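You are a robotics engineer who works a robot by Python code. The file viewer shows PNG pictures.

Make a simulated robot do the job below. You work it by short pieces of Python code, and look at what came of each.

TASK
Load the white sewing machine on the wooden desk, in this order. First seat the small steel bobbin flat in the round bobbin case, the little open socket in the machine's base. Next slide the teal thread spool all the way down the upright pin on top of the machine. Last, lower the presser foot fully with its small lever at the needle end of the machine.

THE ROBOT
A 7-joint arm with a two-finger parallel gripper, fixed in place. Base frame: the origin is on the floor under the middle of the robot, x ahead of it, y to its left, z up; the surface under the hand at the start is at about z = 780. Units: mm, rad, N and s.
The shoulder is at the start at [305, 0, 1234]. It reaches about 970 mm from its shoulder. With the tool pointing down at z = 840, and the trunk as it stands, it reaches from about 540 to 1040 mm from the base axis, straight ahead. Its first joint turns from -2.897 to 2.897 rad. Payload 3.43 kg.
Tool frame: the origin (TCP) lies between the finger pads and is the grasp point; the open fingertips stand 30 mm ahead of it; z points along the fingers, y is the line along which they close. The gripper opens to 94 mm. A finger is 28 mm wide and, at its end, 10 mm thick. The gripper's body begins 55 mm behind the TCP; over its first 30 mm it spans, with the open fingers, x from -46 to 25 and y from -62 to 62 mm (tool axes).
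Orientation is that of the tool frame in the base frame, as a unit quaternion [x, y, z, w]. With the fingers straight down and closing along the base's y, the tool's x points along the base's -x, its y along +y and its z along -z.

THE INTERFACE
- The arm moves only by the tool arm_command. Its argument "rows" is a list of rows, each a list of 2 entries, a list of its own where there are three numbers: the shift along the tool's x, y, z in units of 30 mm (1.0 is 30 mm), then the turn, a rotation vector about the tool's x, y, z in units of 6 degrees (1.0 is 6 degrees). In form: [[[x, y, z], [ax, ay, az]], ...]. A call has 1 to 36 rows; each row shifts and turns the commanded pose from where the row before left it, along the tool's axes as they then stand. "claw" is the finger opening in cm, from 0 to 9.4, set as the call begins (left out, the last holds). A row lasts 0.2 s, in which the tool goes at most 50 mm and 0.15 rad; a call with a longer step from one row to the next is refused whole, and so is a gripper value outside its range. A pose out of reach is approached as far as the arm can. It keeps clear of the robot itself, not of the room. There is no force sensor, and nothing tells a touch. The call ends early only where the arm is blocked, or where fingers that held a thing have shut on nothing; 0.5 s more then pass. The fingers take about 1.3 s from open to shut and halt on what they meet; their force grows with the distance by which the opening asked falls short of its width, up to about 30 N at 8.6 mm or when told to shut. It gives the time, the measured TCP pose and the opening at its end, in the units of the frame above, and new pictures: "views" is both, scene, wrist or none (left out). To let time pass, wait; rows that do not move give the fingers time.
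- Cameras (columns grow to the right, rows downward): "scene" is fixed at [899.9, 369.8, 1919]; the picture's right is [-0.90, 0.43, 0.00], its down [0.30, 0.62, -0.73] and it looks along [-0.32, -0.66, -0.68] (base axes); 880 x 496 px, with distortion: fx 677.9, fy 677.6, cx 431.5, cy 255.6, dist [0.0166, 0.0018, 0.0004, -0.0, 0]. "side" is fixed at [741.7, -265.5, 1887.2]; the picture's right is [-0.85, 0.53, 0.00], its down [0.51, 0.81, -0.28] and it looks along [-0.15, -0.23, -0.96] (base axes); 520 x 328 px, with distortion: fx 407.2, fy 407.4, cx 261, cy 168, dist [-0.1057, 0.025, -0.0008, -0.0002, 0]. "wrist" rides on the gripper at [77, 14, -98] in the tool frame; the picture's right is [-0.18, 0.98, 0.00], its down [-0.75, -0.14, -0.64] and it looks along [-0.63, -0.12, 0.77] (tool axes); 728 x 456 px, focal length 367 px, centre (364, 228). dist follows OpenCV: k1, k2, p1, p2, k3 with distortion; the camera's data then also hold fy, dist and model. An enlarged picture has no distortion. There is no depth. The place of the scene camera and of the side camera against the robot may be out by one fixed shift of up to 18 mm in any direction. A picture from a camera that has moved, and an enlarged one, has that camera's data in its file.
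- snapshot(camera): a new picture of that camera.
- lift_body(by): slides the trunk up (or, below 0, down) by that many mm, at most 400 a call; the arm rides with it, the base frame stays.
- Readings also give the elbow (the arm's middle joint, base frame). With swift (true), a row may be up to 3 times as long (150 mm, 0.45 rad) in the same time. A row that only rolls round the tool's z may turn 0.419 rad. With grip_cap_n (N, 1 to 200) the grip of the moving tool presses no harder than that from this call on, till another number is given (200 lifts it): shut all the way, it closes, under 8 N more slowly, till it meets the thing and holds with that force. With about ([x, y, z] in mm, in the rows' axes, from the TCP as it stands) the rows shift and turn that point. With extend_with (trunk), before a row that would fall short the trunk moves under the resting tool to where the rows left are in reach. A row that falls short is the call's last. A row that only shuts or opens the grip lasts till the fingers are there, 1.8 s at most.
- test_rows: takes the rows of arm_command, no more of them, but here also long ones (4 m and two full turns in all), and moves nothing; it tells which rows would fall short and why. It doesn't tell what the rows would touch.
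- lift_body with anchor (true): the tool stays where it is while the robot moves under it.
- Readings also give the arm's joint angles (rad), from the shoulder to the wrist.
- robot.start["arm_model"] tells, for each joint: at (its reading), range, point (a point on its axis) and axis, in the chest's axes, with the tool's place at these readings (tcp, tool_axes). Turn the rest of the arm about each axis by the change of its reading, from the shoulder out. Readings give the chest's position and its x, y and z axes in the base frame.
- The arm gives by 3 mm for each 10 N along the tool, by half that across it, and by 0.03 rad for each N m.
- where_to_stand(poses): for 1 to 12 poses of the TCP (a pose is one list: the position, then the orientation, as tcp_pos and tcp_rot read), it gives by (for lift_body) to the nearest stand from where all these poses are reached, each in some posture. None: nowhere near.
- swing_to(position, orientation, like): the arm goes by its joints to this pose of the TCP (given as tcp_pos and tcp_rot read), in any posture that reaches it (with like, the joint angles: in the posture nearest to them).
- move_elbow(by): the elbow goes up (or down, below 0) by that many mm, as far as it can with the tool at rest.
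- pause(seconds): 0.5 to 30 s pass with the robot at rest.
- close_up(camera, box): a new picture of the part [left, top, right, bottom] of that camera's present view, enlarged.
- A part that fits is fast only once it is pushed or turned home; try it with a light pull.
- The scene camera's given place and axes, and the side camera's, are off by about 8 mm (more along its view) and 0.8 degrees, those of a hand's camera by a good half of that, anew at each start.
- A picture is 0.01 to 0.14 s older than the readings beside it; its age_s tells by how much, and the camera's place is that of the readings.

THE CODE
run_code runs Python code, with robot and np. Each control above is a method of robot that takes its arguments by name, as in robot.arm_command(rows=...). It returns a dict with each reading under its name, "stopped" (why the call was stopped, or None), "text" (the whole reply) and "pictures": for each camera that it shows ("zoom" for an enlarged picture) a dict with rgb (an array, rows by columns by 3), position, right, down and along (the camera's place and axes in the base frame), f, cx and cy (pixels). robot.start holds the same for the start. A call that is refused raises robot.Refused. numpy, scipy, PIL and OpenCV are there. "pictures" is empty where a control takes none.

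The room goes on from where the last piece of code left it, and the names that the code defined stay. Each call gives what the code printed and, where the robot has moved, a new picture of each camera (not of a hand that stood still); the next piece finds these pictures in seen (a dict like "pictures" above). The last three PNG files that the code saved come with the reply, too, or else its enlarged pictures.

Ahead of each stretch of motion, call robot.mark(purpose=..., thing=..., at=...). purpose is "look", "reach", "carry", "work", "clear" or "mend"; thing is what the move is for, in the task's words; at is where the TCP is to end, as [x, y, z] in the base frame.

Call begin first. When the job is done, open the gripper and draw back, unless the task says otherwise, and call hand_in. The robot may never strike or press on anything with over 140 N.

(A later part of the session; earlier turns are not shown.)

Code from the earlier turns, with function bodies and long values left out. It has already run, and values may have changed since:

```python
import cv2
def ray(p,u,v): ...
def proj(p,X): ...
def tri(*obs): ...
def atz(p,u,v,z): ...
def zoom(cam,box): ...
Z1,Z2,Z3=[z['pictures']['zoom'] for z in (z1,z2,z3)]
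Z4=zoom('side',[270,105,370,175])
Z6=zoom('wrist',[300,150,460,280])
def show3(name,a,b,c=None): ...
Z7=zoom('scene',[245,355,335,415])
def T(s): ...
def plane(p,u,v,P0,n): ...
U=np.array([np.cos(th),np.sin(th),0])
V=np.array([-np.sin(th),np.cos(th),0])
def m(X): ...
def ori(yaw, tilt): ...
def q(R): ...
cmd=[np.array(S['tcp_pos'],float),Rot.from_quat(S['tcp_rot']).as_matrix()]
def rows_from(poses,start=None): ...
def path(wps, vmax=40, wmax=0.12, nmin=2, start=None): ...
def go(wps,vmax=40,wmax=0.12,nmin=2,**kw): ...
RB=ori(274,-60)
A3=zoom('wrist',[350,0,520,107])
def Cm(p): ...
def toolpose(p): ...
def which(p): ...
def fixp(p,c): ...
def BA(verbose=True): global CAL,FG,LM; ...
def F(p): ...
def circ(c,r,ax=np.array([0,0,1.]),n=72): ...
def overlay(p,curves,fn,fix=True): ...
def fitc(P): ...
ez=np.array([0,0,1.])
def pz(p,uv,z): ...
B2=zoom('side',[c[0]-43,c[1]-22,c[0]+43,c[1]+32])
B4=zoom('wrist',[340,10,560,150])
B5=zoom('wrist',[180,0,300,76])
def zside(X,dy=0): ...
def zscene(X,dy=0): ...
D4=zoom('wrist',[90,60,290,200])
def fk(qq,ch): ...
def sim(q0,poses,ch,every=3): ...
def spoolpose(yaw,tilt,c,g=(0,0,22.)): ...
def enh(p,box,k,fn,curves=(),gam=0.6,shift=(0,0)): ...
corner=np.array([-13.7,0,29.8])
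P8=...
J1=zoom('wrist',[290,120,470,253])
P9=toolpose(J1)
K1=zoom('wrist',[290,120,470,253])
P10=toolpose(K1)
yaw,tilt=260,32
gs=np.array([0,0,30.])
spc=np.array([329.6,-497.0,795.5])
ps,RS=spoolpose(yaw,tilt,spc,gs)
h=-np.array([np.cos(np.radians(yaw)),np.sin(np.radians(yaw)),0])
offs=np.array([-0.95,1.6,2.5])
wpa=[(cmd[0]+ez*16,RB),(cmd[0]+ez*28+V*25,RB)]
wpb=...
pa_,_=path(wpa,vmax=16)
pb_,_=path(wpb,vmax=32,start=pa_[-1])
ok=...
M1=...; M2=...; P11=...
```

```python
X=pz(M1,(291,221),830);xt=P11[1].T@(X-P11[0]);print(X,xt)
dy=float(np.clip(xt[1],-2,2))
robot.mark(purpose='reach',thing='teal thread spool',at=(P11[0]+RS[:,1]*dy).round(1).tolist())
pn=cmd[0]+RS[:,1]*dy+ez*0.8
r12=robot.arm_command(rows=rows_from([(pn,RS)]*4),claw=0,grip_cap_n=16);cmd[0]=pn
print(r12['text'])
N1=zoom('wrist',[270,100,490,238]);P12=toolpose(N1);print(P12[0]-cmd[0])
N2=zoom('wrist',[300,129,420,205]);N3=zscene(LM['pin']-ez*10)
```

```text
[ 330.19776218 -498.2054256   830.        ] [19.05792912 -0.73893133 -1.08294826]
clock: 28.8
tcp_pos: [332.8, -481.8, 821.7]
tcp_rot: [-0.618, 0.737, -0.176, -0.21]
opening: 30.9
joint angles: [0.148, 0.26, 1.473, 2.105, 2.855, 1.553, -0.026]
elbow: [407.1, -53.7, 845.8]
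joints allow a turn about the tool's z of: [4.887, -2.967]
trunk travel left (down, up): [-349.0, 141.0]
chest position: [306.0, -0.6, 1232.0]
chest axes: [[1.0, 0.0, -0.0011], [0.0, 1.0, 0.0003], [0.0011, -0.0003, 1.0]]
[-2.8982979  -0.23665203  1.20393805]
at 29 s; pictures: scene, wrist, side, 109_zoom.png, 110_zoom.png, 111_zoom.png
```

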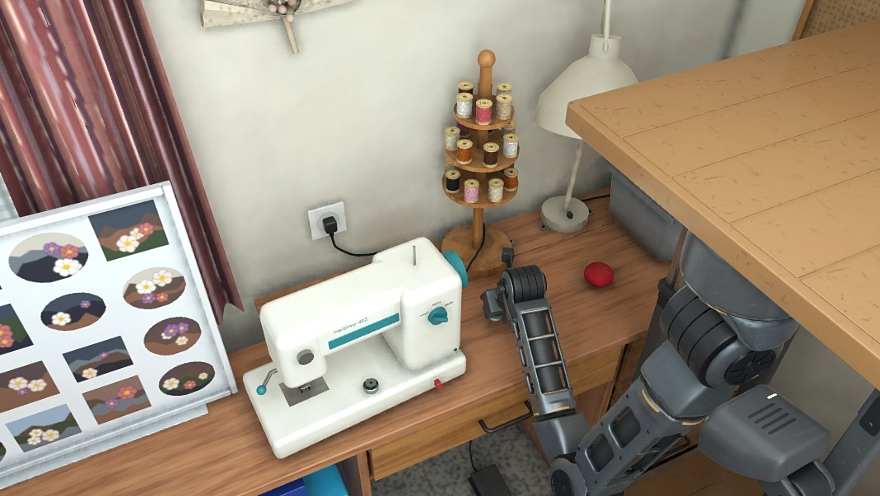

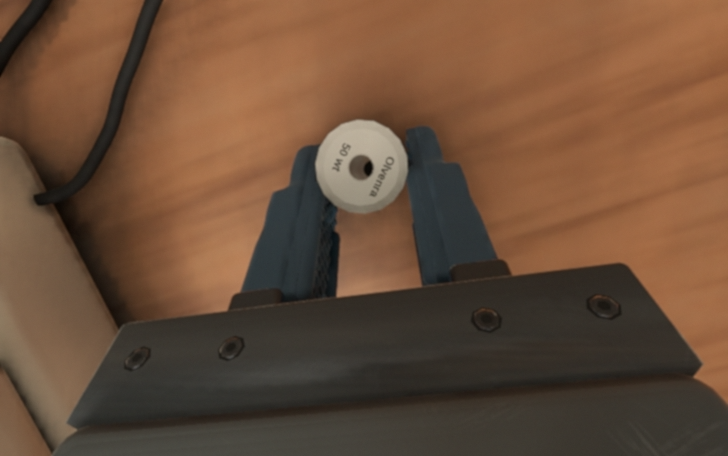

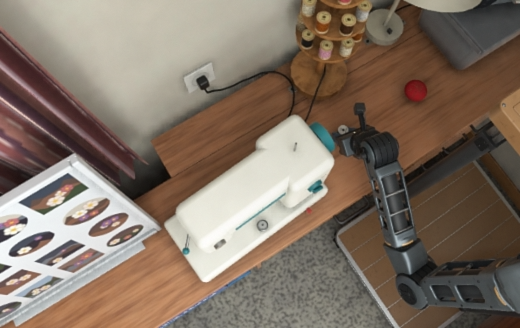

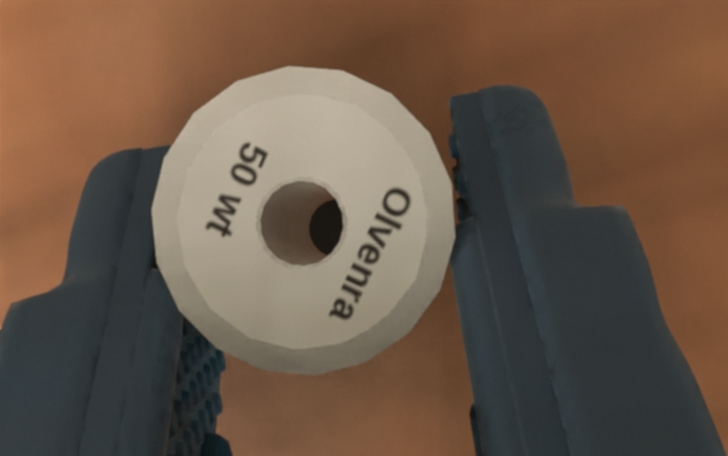

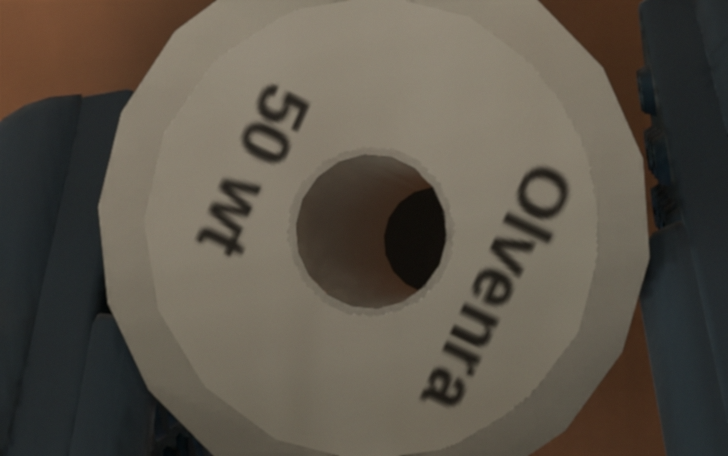

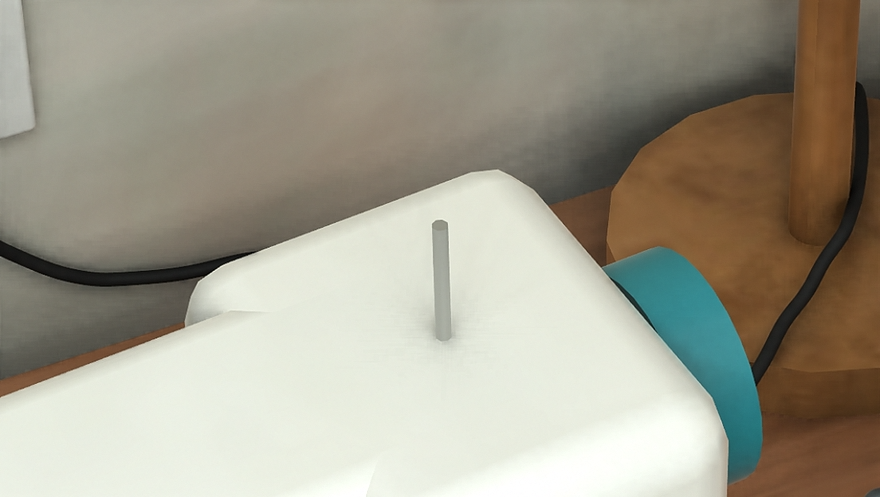

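```python
pm=(np.array(r12['tcp_pos'])+P12[0])/2
zc=P12[0][2]-pm[2]
top_t=P12[1].T@(pz(N2,(372,231),830+zc)-P12[0]);bot_t=P12[1].T@(pz(N2,(438,240),780+zc)-P12[0]);print(top_t,bot_t,RS@(top_t-bot_t))
print('pin',tri((F(N3),440,224.5),(F(Z4),147,180),(F(Z6),257,261)),'base',tri((F(N3),444,336),(F(Z4),140,214),(F(Z6),259,192)))
RP=ori(274,-32)
ph=LM['pin']+ez*7-RP@bot_t
offp=np.array([-1.5,0.5,1.5]);c0=cmd[0].copy()
wp4=[(c0+ez*60,RS),(c0+[8,3,200],ori(263,-32)),(np.array([368,-472,1125.]),ori(267,-32)),(np.array([470,-457,1165.]),ori(272,-32)),(ph-offp+ez*14,RP),(ph-offp,RP)]
poses,rows=path(wp4,vmax=34);t=robot.test_rows(rows=rows)['text'];print(t,ph)
if t.startswith('every'):
    robot.mark(purpose='carry',thing='teal thread spool',at=ph.round(1).tolist())
    r13=go(wp4,vmax=34)
    O1=zoom('wrist',[300,129,420,205]);P13=toolpose(O1);print(P13[0]-cmd[0],P13[0]+P13[1]@bot_t)
    O2=zscene(LM['pin']-ez*10);O3=zside(LM['pin']+ez*10)
```

```text
[17.72232555  0.07635466  0.50510771] [-8.66094091  0.10656269 42.97782411] [ 0.05281509  0.12556816 49.99990743]
pin (array([ 531. , -467.7, 1089.9]), [0.1, 0.2, 0.1]) base (array([ 531. , -467.5, 1044.8]), [0.2, 0.2, 0.5])
every row is in reach [ 530.04193204 -452.29009628 1137.96672862]
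18 rows; stopped None tcp [ 528.1 -452.5 1139.8] err [-3.4  0.3  3.3] rot err [-0.0022  0.0002 -0.0022] open 29.9
  joints [0.103, 1.314, 1.159, 2.213, 1.918, 1.623, -0.663] elbow [693.3, -73.7, 1146.5] chest [306.5, 0.3, 1234.5]
[-3.19764657 -0.71906134  1.92917444] [ 529.21014778 -468.96099864 1097.37632468]
at 33 s; pictures: scene, wrist, side, 115_zoom.png, 116_zoom.png, 117_zoom.png
```

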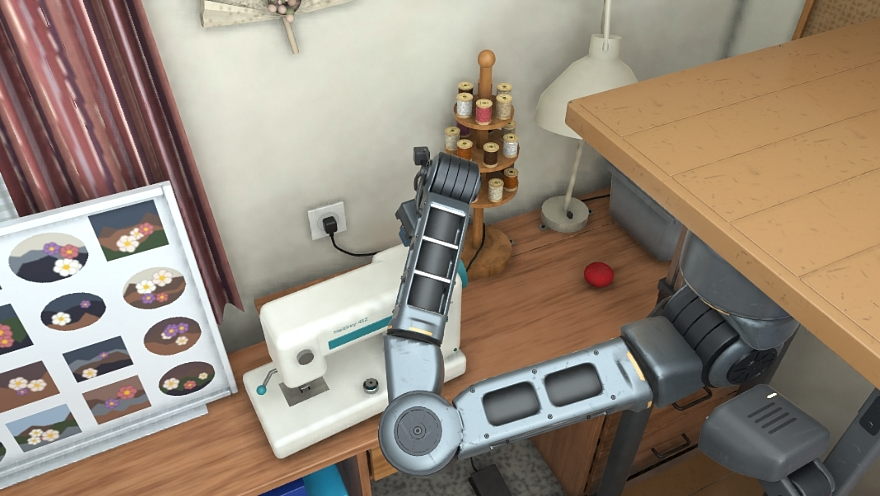

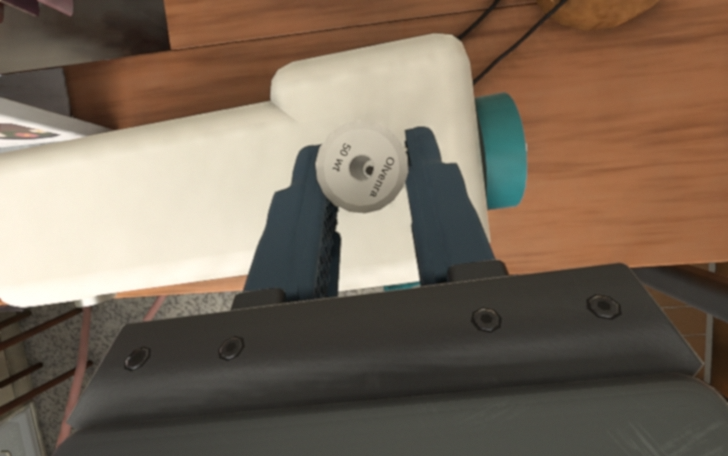

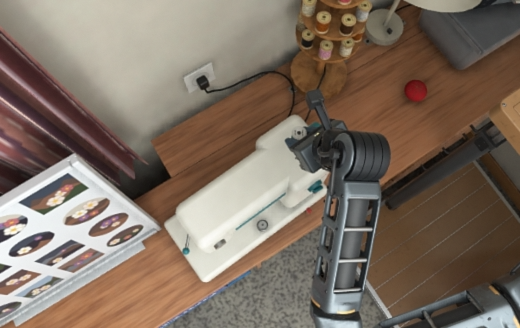

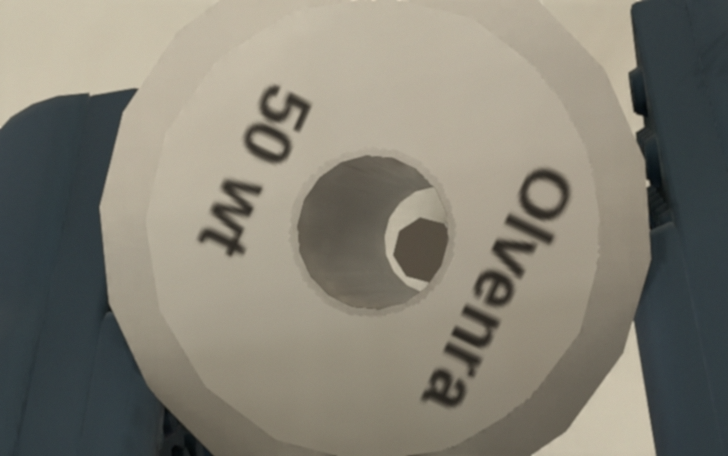

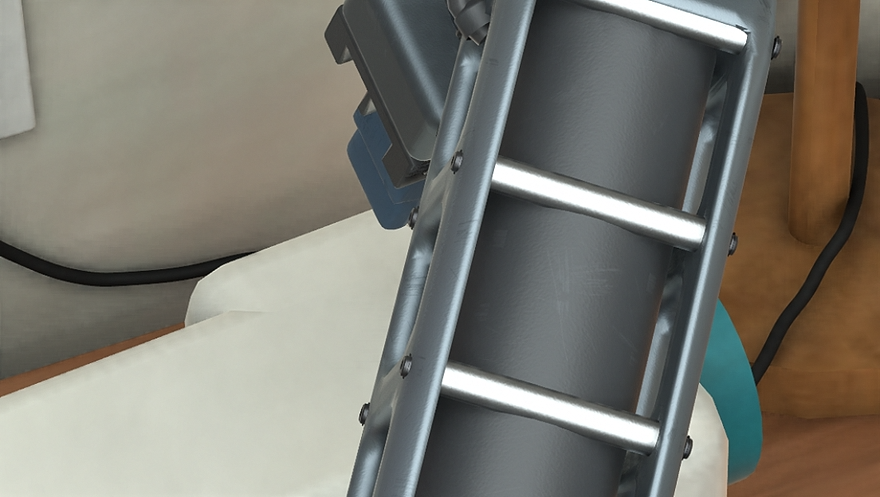

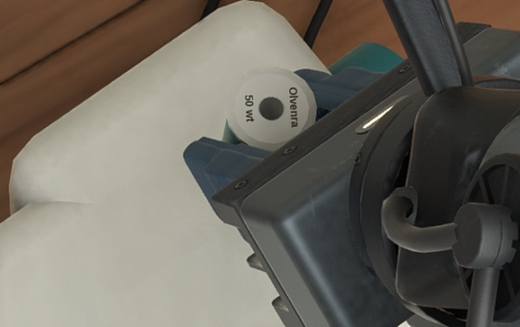

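```python
zb=(P13[0]+P13[1]@bot_t)[2]
dxy=pz(O1,(426,249),1090)-pz(O1,(438.5,240.5),zb);dxy[2]=0;print(dxy)
robot.mark(purpose='carry',thing='teal thread spool',at=(P13[0]+dxy-ez*13).round(1).tolist())
r14=go([(cmd[0]+dxy-ez*3,RP),(cmd[0]+dxy-ez*13,RP)],vmax=3)
Q1=zoom('wrist',[300,129,420,205]);P14=toolpose(Q1);print(P14[0]-cmd[0],P14[0]+P14[1]@bot_t)
Q3=zside(LM['pin']+ez*10)
```

```text
[1.51085164 0.42026419 0.        ]
7 rows; stopped None tcp [ 531.6 -453.1 1124.8] err [-1.5 -0.7  1.3] rot err [-0.0022  0.0002 -0.0022] open 29.9
  joints [0.089, 1.292, 1.185, 2.217, 1.944, 1.607, -0.651] elbow [692.8, -70.4, 1139.0] chest [306.5, 0.3, 1234.5]
[-0.70847702 -0.16199385  1.65898122] [ 533.31359389 -467.99191096 1084.11155165]
at 34 s; pictures: scene, wrist, side, 120_zoom.png, 121_zoom.png
```

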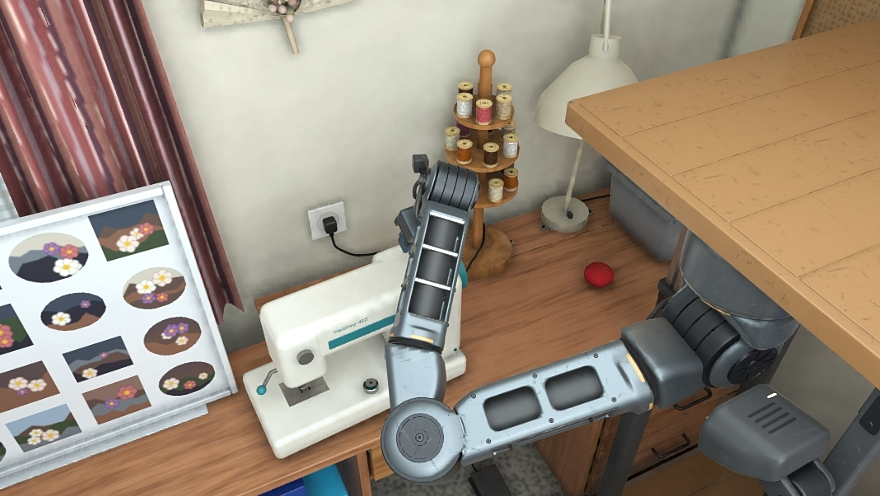

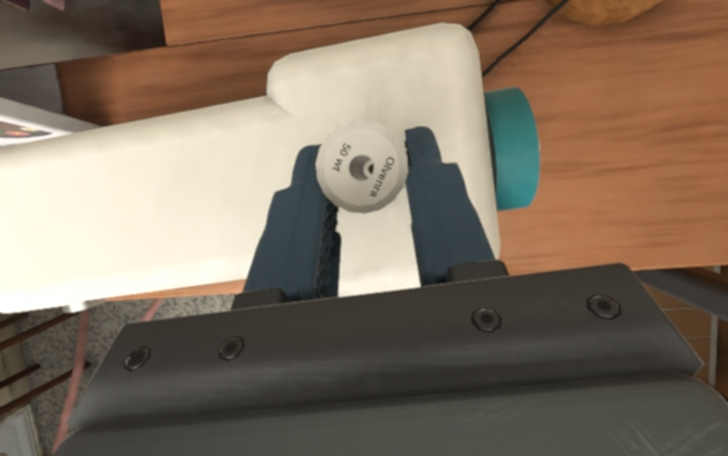

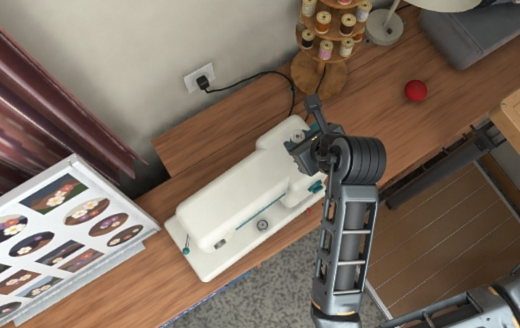

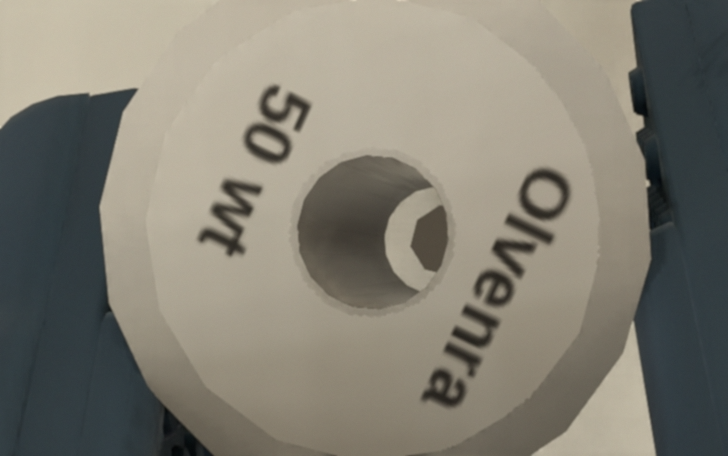

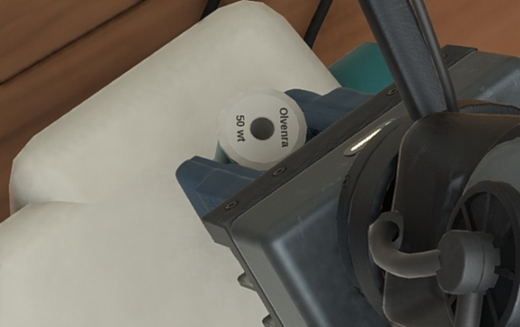

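```python
dxy=np.array([-0.8,0,0])
robot.mark(purpose='work',thing='teal thread spool',at=(P14[0]+dxy-ez*41).round(1).tolist())
r15=go([(cmd[0]+dxy-ez*5,RP),(cmd[0]+dxy-ez*41,RP)],vmax=6)
Q4=zoom('wrist',[300,129,420,205]);P15=toolpose(Q4);print(P15[0]-cmd[0],P15[0]+P15[1]@bot_t)
Q5=zside(LM['pin']+ez*10);Q6=zscene(LM['pin']-ez*10)
```

```text
9 rows; stopped None tcp [ 529.5 -451.9 1085.8] err [-2.8  0.5  3.3] rot err [-0.0053  0.0005 -0.0008] open 30.0
  joints [0.058, 1.23, 1.267, 2.236, 2.03, 1.567, -0.634] elbow [685.4, -60.9, 1113.0] chest [306.3, 0.4, 1234.7]
[-2.1808942   0.77096477  4.11048142] [ 531.09622211 -467.24829368 1045.63626335]
at 36 s; pictures: scene, wrist, side, 124_zoom.png, 125_zoom.png, 126_zoom.png
```

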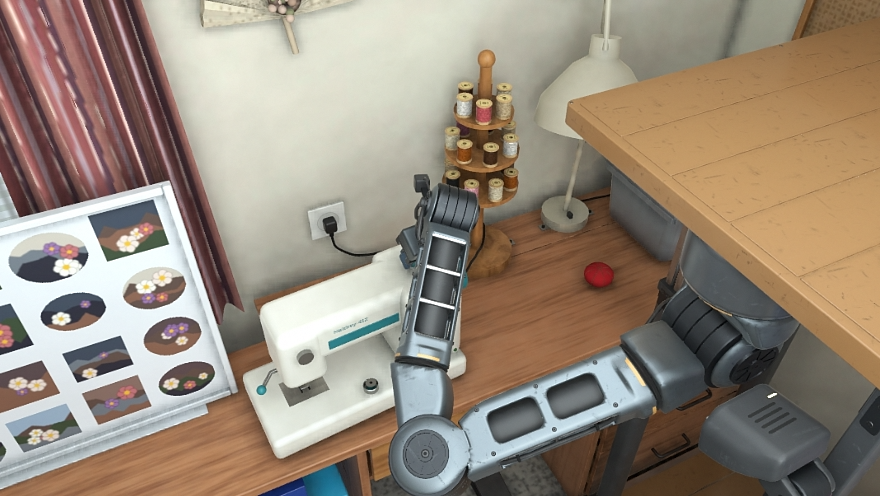

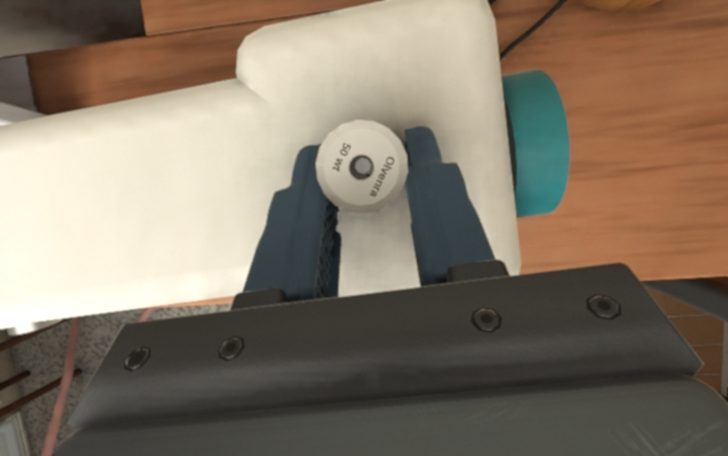

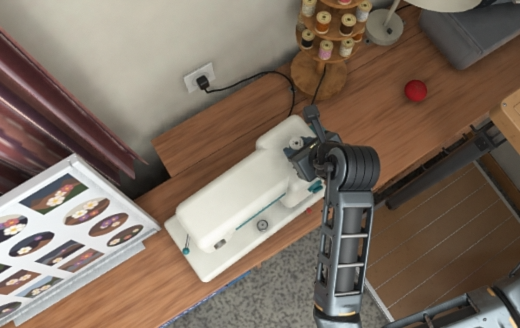

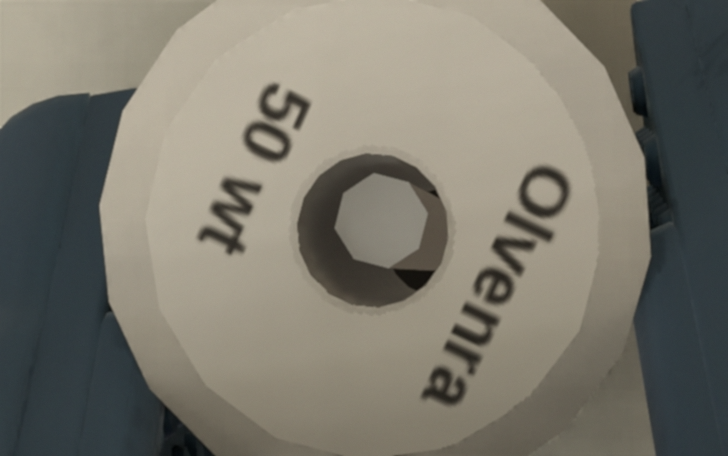

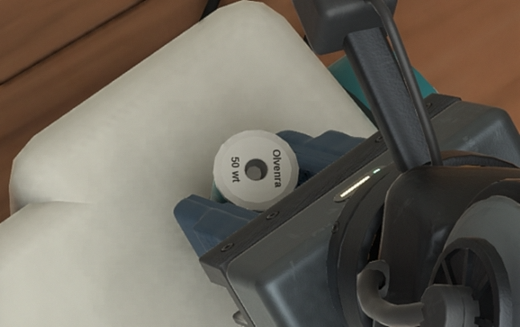

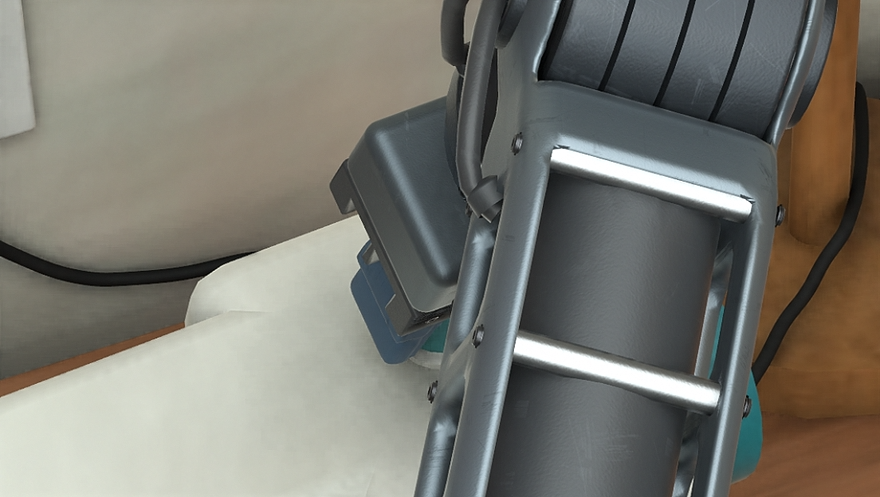

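```python
robot.mark(purpose='clear',thing='teal thread spool',at=P15[0].round(1).tolist())
r16=robot.arm_command(rows=[[[0,0,0],[0,0,0]]],claw=5.0);print(r16['opening'],r16['tcp_pos'])
Q7=zoom('wrist',[270,100,490,238])
def pn_(p,a,b):
    d1=ray(F(p),*a)[1];d2=ray(F(p),*b)[1];n=np.cross(d1,d2);return n/np.linalg.norm(n)
Ns=np.array([pn_(Z7,(203,290),(283,143)),pn_(B2,(107,86),(121.5,0)),pn_(B5,(293,202),(499,0))])
dr=np.linalg.svd(Ns)[2][-1];print(np.linalg.svd(Ns)[1],'rod dir',dr@U,dr@V,dr[2])
print('elbow',m(plane(F(Z7),283,143,LM['ball'],Ns[1])),m(plane(F(Z7),283,143,LM['ball'],Ns[2])),'ball',m(LM['ball']))
print('ball r',41.5/Z7['f']*((LM['ball']-F(Z7)['position'])@Z7['along']))
print('foot',m(tri((F(D4),218,286),(F(B4),283,246),(F(A3),284,235),(F(Z7),529,286))[0]),m(tri((F(D4),329,268),(F(B4),426,220),(F(A3),412,210),(F(Z7),608,253))[0]))
print('bar on foot',m(pz(D4,(288,128),857)))
print('head end, side cam',m(pz(B2,(140,10),930)),m(pz(Z3,(120,112),930)),m(pz(Z3,(120,112),1035)))
```

```text
49.9 [530.3, -451.0, 1082.7]
[1.65685856 0.50476605 0.00556363] rod dir -0.6825370767745448 -0.7302375434244142 -0.029937752112282983
elbow [295.2 -18.5 895. ] [295.4 -17.3 896.5] ball [323.9  12.7 897.3]
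ball r 8.968750959415756
foot [255.6  11.7 851.6] [236.4  11.6 851.3]
bar on foot [241.7 -12.4 857. ]
head end, side cam [294.1   2.  930. ] [295.3 -39.  930. ] [ 287.4  -14.1 1035. ]
at 37 s; pictures: scene, wrist, side, 129_zoom.png
```

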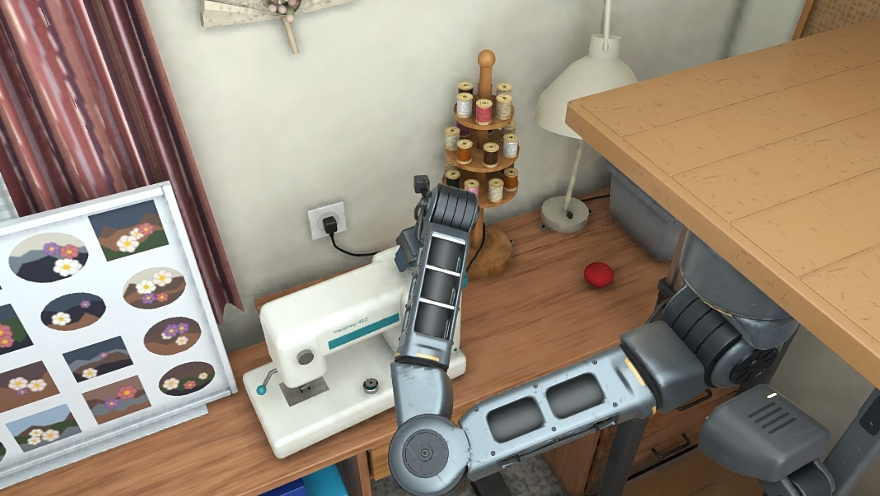

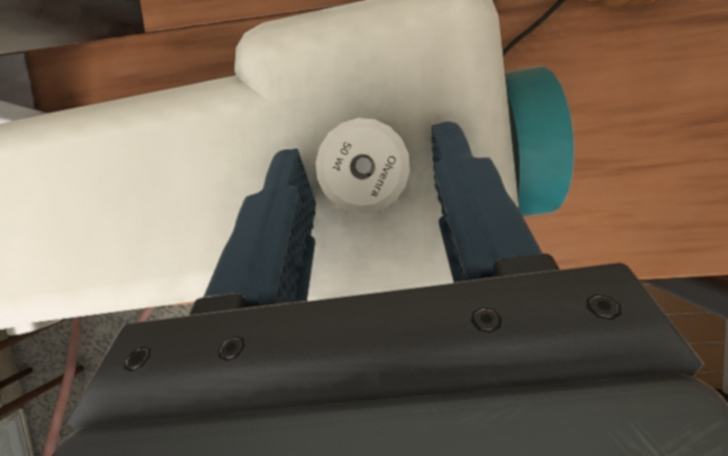

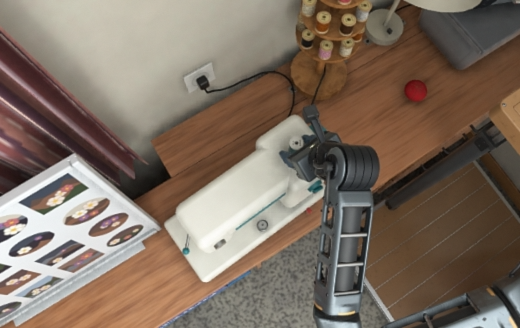

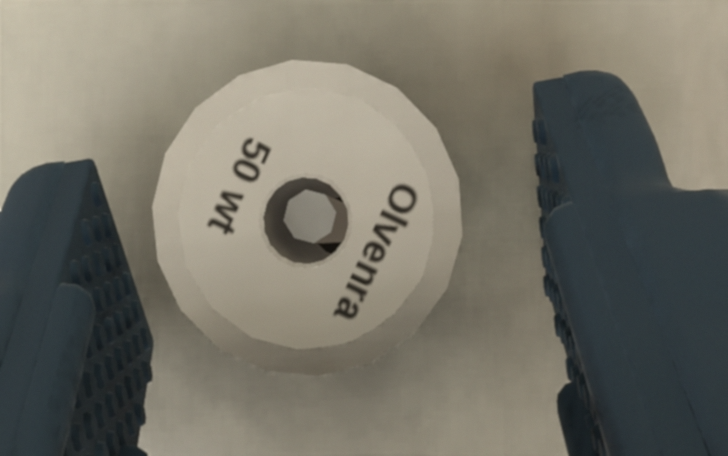

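```python
RL=ori(259,-75);ball=LM['ball']
ct=np.array([-14-9,0,17.])   # ball centre in the tool frame at the touch
pl=ball-RL@ct
offl=np.array([-2.0,0.5,2.5])
wpa=[(cmd[0]+V*48+ez*45,ori(273,-36))]
wpb=[(np.array([660,-335,1095.]),ori(269,-48)),(np.array([820,-325,985.]),ori(262,-68)),(pl-offl-RL[:,2]*45+ez*12,RL),(pl-offl+ez*7,RL)]
pa_,_=path(wpa,vmax=22);pb_,_=path(wpb,vmax=34,start=pa_[-1])
t=robot.test_rows(rows=rows_from(pa_+pb_+[(pl-offl-ez*25,RL)]))['text'];print(t,pl)
# clearance of hand points from the machine's head and arm
pts=np.array([(x,y,30) for x in(-14,14) for y in(-12,12)]+[(x,y,-55) for x in(-46,25) for y in(-62,62)]+[(77+a,14+b,-98+c) for a in(-22,22) for b in(-22,22) for c in(-22,22)])
def dist(X):
    u=m(X);lo=np.array([-75,-72,918]);hi=np.array([296,72,1046]);return np.linalg.norm(np.maximum(0,np.maximum(lo-u,u-hi)))
print([round(min(dist(p+offl+R@x) for x in pts)) for p,R in pb_])
if t.startswith('every'):
    robot.mark(purpose='clear',thing='teal thread spool',at=wpa[-1][0].round(1).tolist())
    go(wpa,vmax=22)
    robot.mark(purpose='reach',thing='presser foot lever',at=(pl+ez*7).round(1).tolist())
    r17=go(wpb,vmax=34,claw=0,grip_cap_n=200)
    R1_=zoom('wrist',[290,100,690,350]);P17=toolpose(R1_);print(P17[0]-cmd[0],P17[1].T@(ball-P17[0]))
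    R2_=zscene(ball-U*30-ez*20);R3_=zside(ball)
```

```text
every row is in reach [ 853.74167097 -421.70636711  923.95769359]
[51, 49, 46, 46, 46, 42, 35, 23, 18, 18, 17, 18, 8, 21, 19, 14, 10]
4 rows; stopped None tcp [ 527.4 -403.8 1128.3] err [-1.5  0.7  0.8] rot err [-0.0004 -0.      0.0071] open 49.9
  joints [-0.035, 1.253, 1.178, 2.374, 1.944, 1.59, -0.66] elbow [693.1, -20.5, 1125.3] chest [306.5, 0.4, 1234.5]
17 rows; stopped None tcp [ 853.6 -421.3  930.2] err [-2.1  0.9  1.7] rot err [ 0.0014  0.002  -0.0007] open 0.0
  joints [-0.124, 0.82, 0.99, 1.183, 1.283, 1.056, 1.276] elbow [614.5, 7.9, 972.5] chest [308.0, -0.1, 1232.9]
[-2.80991063 -1.23744766  1.64487948] [-29.38456896  -0.57863211  16.84668801]
at 43 s; pictures: scene, wrist, side, 134_zoom.png, 135_zoom.png, 136_zoom.png
```

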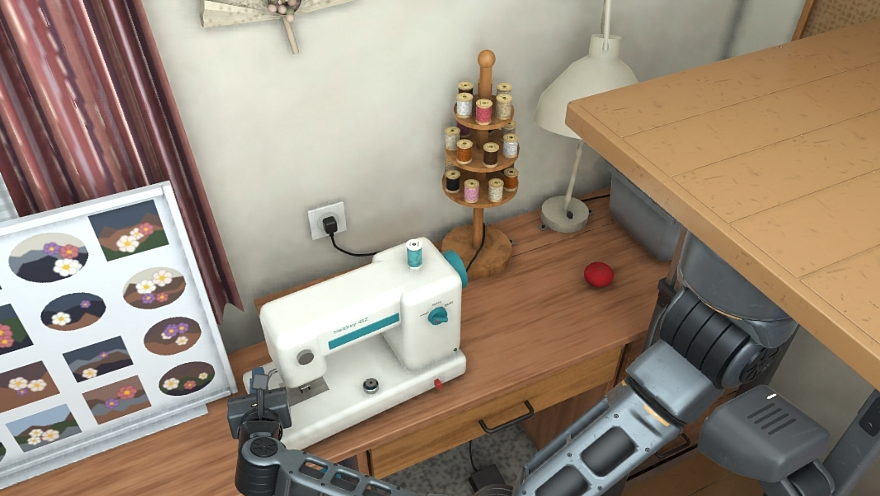

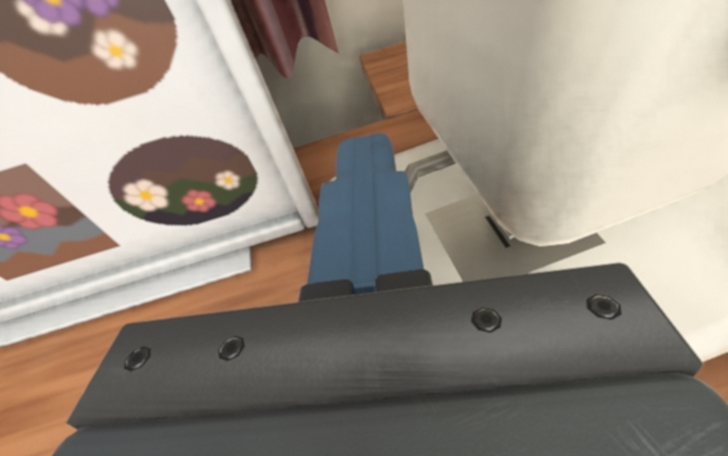

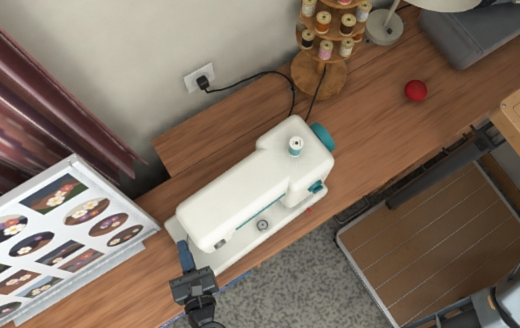

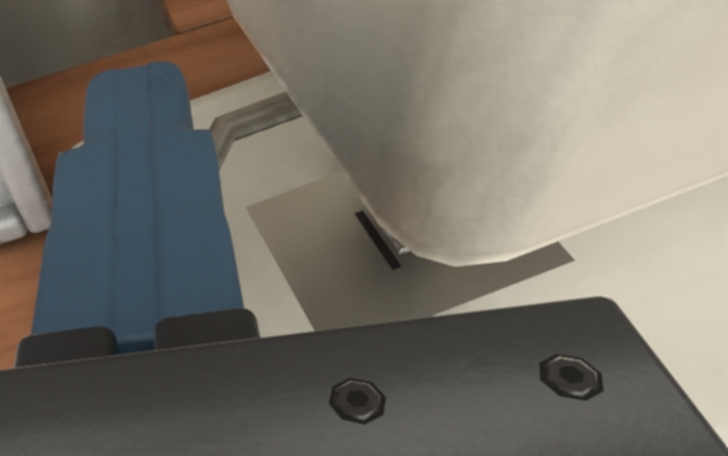

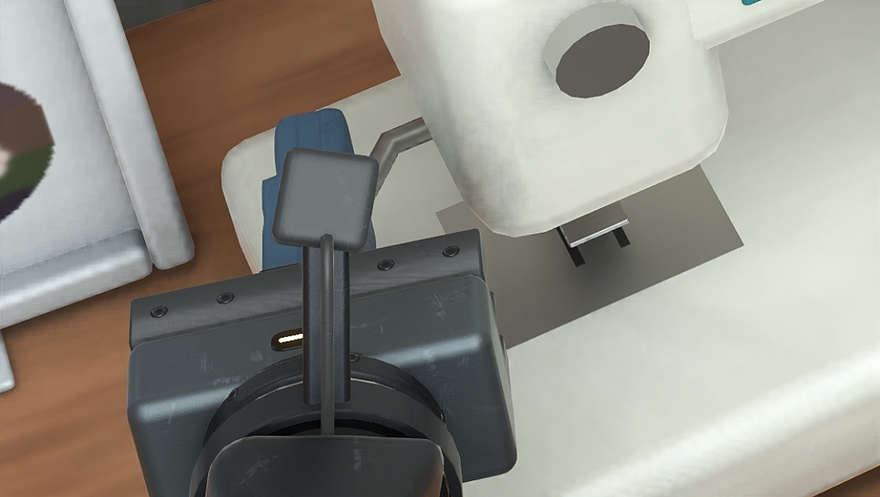

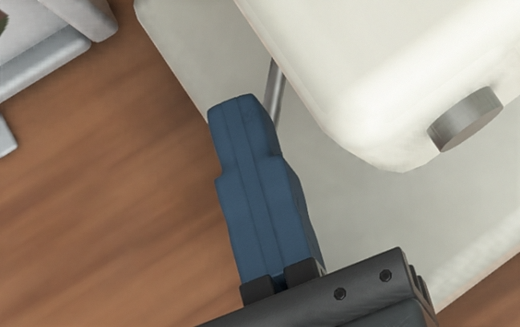

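```python
S1=zscene(LM['pin']-ez*10);S2=zside(LM['pin']+ez*10)
c=np.array([531,-467.4,1045.])
overlay(S1,[circ(c,14.5),circ(c+ez*50,14.5)],'o1.png');overlay(S2,[circ(c,14.5),circ(c+ez*50,14.5)],'o2.png')
```

```text
at 43 s; pictures: o1.png, o2.png
```

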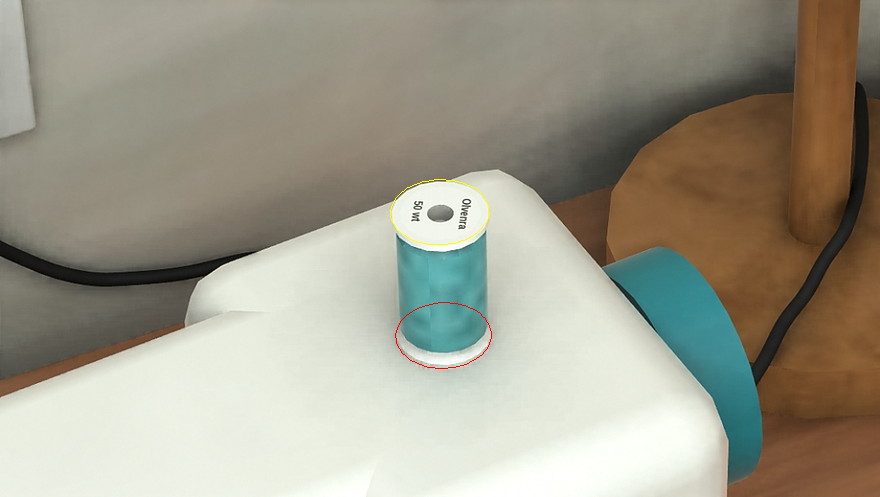

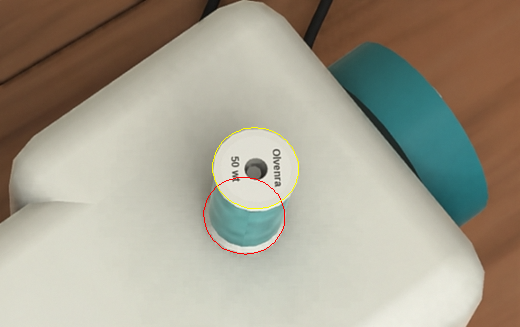

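```python
robot.mark(purpose='work',thing='presser foot lever',at=(P17[0]-ez*17).round(1).tolist())
r18=go([(cmd[0]-ez*17,RL)],vmax=3.5)
T1=zoom('wrist',[290,100,690,350]);P18=toolpose(T1);print(P18[0]-cmd[0])
T2=zscene(ball-U*30-ez*20);T3=zside(ball)
```

```text
7 rows; stopped None tcp [ 853.7 -421.   913.6] err [-2.   1.2  2.1] rot err [ 0.0004  0.0032 -0.0015] open 0.0
  joints [-0.112, 0.81, 0.984, 1.141, 1.271, 1.059, 1.325] elbow [616.1, 2.0, 974.0] chest [307.9, -0.0, 1233.1]
[-0.62626326 -0.5482386   1.00467912]
at 45 s; pictures: scene, wrist, side, 141_zoom.png, 142_zoom.png, 143_zoom.png
```

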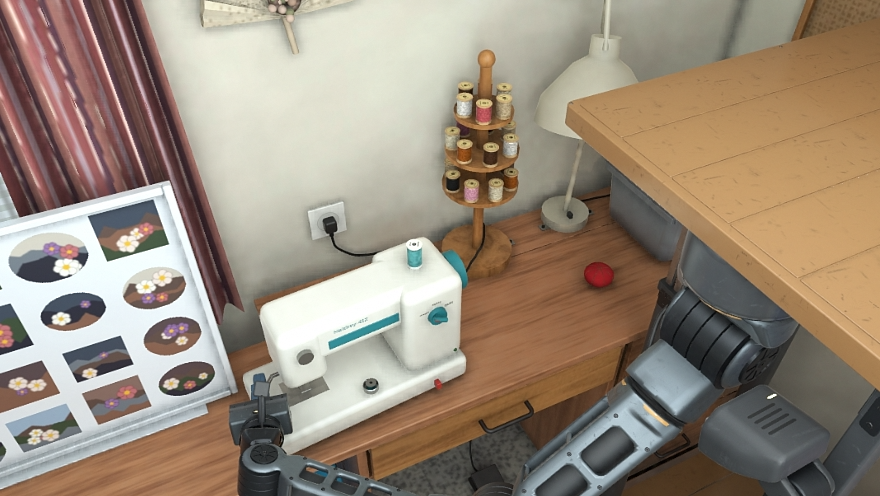

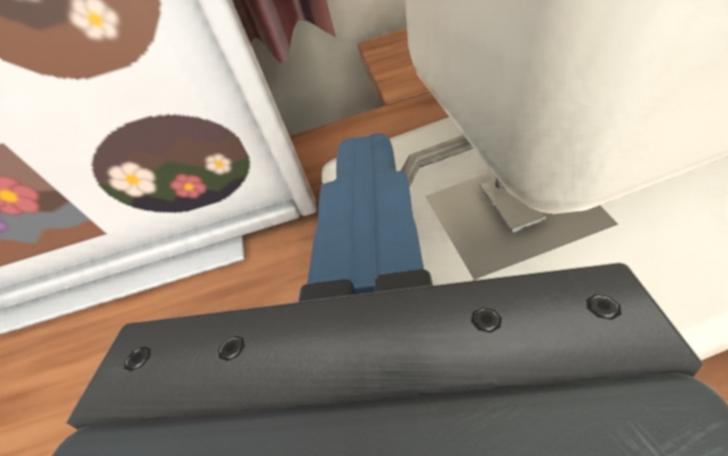

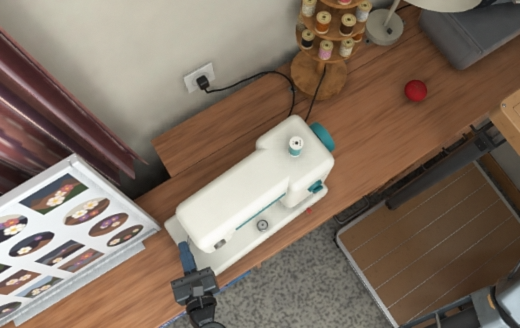

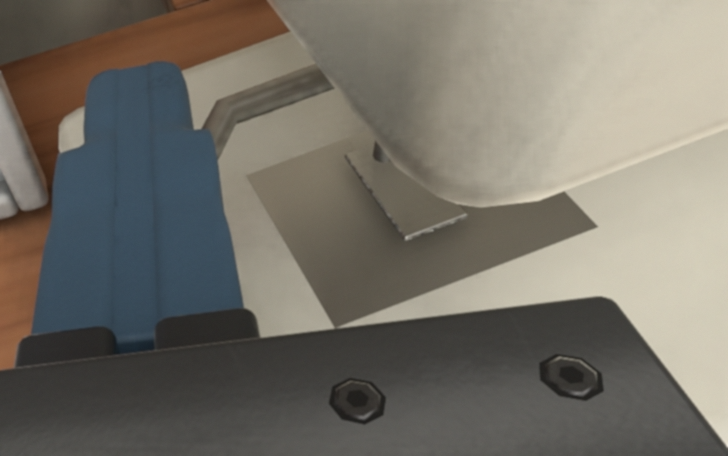

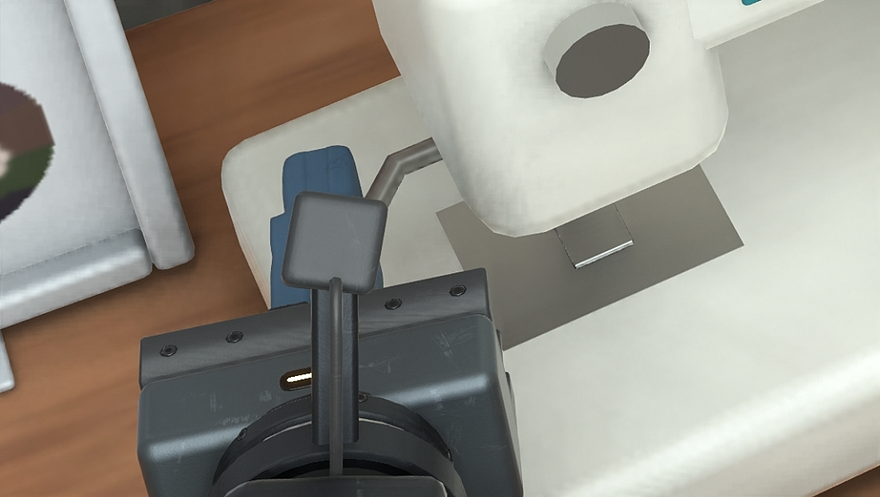

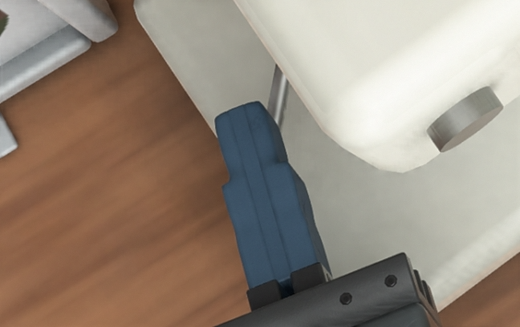

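```python
robot.mark(purpose='work',thing='presser foot lever',at=(P18[0]-ez*2.5).round(1).tolist())
r19=go([(cmd[0]-ez*2.5,RL)],vmax=1.5)
T4=zoom('wrist',[290,100,690,350]);P19=toolpose(T4);print(P19[0]-cmd[0])
T5=zscene(ball-U*30-ez*20);T6=zoom('wrist',[455,165,575,241])
def shift(a,b,box):
    A=cv2.cvtColor(a['rgb'],cv2.COLOR_RGB2GRAY);B=cv2.cvtColor(b['rgb'],cv2.COLOR_RGB2GRAY)
    t=cv2.resize(A[box[1]:box[3],box[0]:box[2]],None,fx=4,fy=4,interpolation=cv2.INTER_CUBIC);s=cv2.resize(B[box[1]-30:box[3]+30,box[0]-15:box[2]+15],None,fx=4,fy=4,interpolation=cv2.INTER_CUBIC)
    l=cv2.minMaxLoc(cv2.matchTemplate(s,t,cv2.TM_CCOEFF_NORMED))[3];return l[0]/4-15,l[1]/4-30
print('foot px',shift(T2,T5,[570,235,638,272]),'finger px',shift(T2,T5,[285,140,355,180]))
```

```text
2 rows; stopped None tcp [ 853.9 -421.2  913.4] err [-1.8  1.   4.4] rot err [-0.0006  0.0019  0.0012] open 0.0
  joints [-0.11, 0.808, 0.983, 1.141, 1.269, 1.058, 1.326] elbow [614.0, 0.6, 972.7] chest [307.8, 0.1, 1233.1]
[-0.51045312 -0.7350966   3.34736773]
foot px (0.0, 0.0) finger px (-1.25, 0.0)
at 45 s; pictures: scene, wrist, side, 146_zoom.png, 147_zoom.png, 148_zoom.png
```

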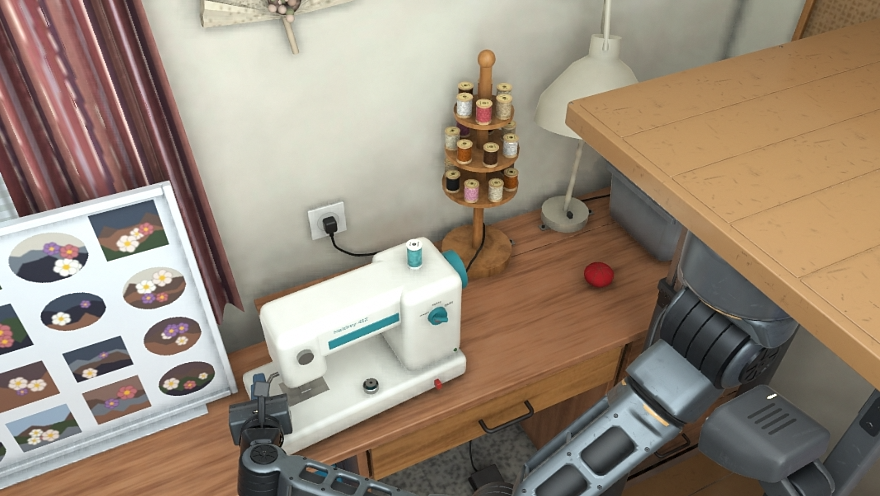

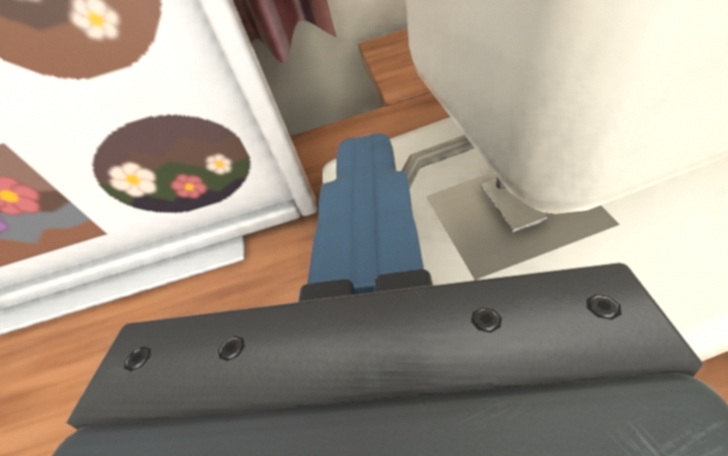

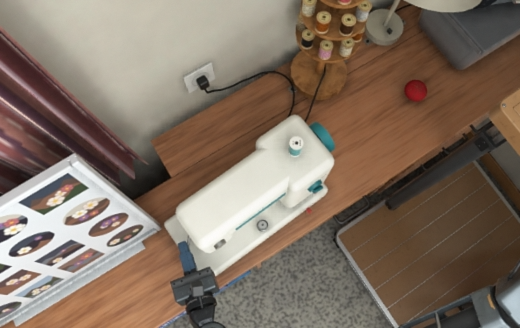

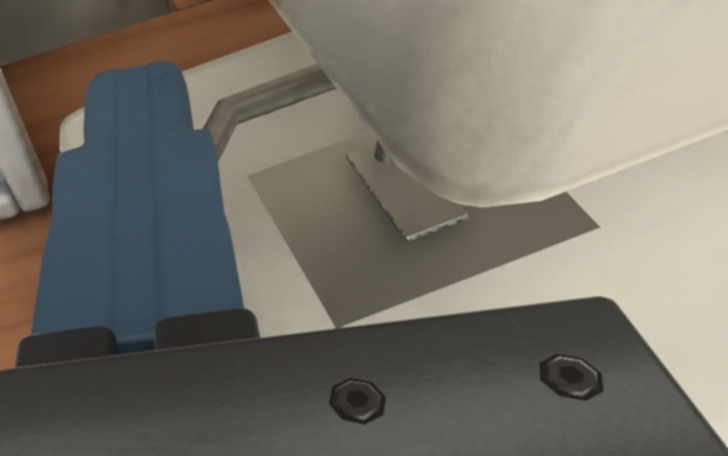

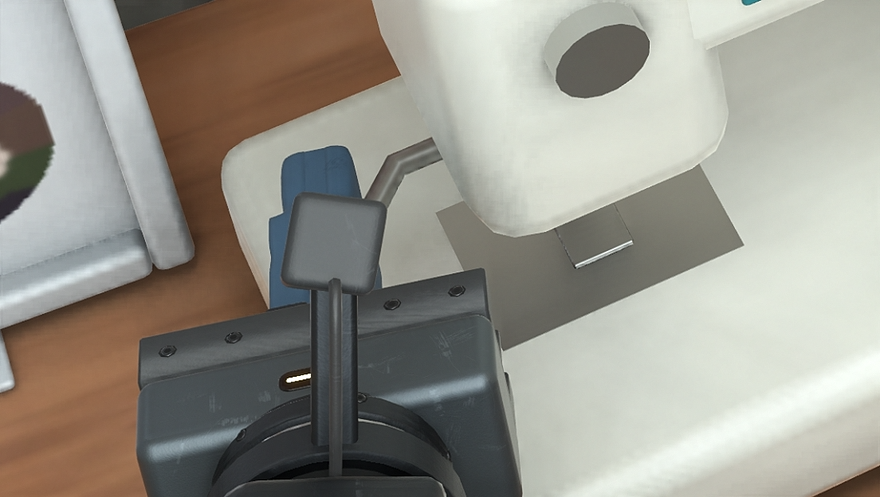

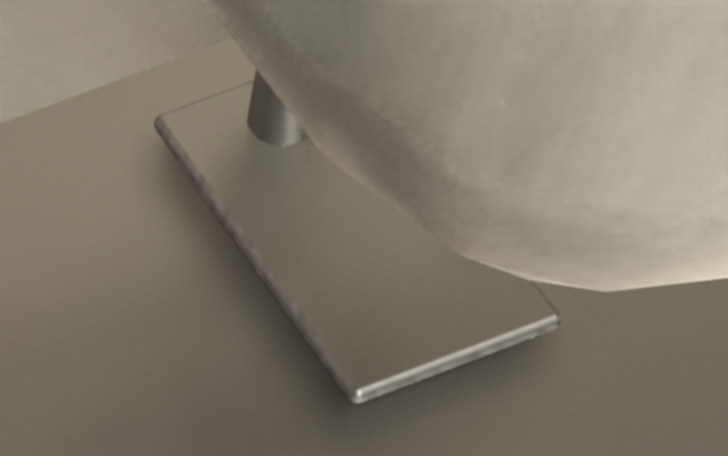

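```python
c0=cmd[0].copy();back=-RL[:,2]
pe=c0+back*170+ez*55
robot.mark(purpose='clear',thing='presser foot lever',at=pe.round(1).tolist())
go([(c0+ez*14+back*3,RL),(c0+ez*28+back*75,RL)],vmax=24)
r20=go([(pe,RL)],vmax=22,nmin=7,claw=9.4)
V1=zscene(ball-U*30-ez*20);V2=zscene(LM['sock']);V3=zscene(LM['pin']-ez*10)
print('foot px',shift(T5,V1,[570,235,638,272]),'bobbin px',shift(M2,V2,[400,205,480,290]),'spool px',shift(S1,V3,[385,175,495,370]))
```

```text
6 rows; stopped None tcp [ 868.2 -349.9  957.7] err [-1.4  1.2  1.3] rot err [ 0.0014  0.002  -0.0007] open 0.0
  joints [-0.271, 0.827, 0.997, 1.278, 1.272, 1.157, 1.234] elbow [612.9, 52.0, 973.8] chest [308.0, 0.2, 1232.9]
7 rows; stopped None tcp [ 883.8 -259.2 1009.4] err [-3.3  1.8  1.4] rot err [ 0.0009 -0.0005  0.0031] open 93.9
  joints [-0.419, 0.86, 0.951, 1.36, 1.243, 1.302, 1.173] elbow [611.8, 98.3, 987.7] chest [308.1, 0.4, 1232.5]
foot px (0.0, 0.0) bobbin px (0.0, 0.0) spool px (0.0, 0.0)
at 49 s; pictures: scene, wrist, side, 152_zoom.png, 153_zoom.png, 154_zoom.png
```

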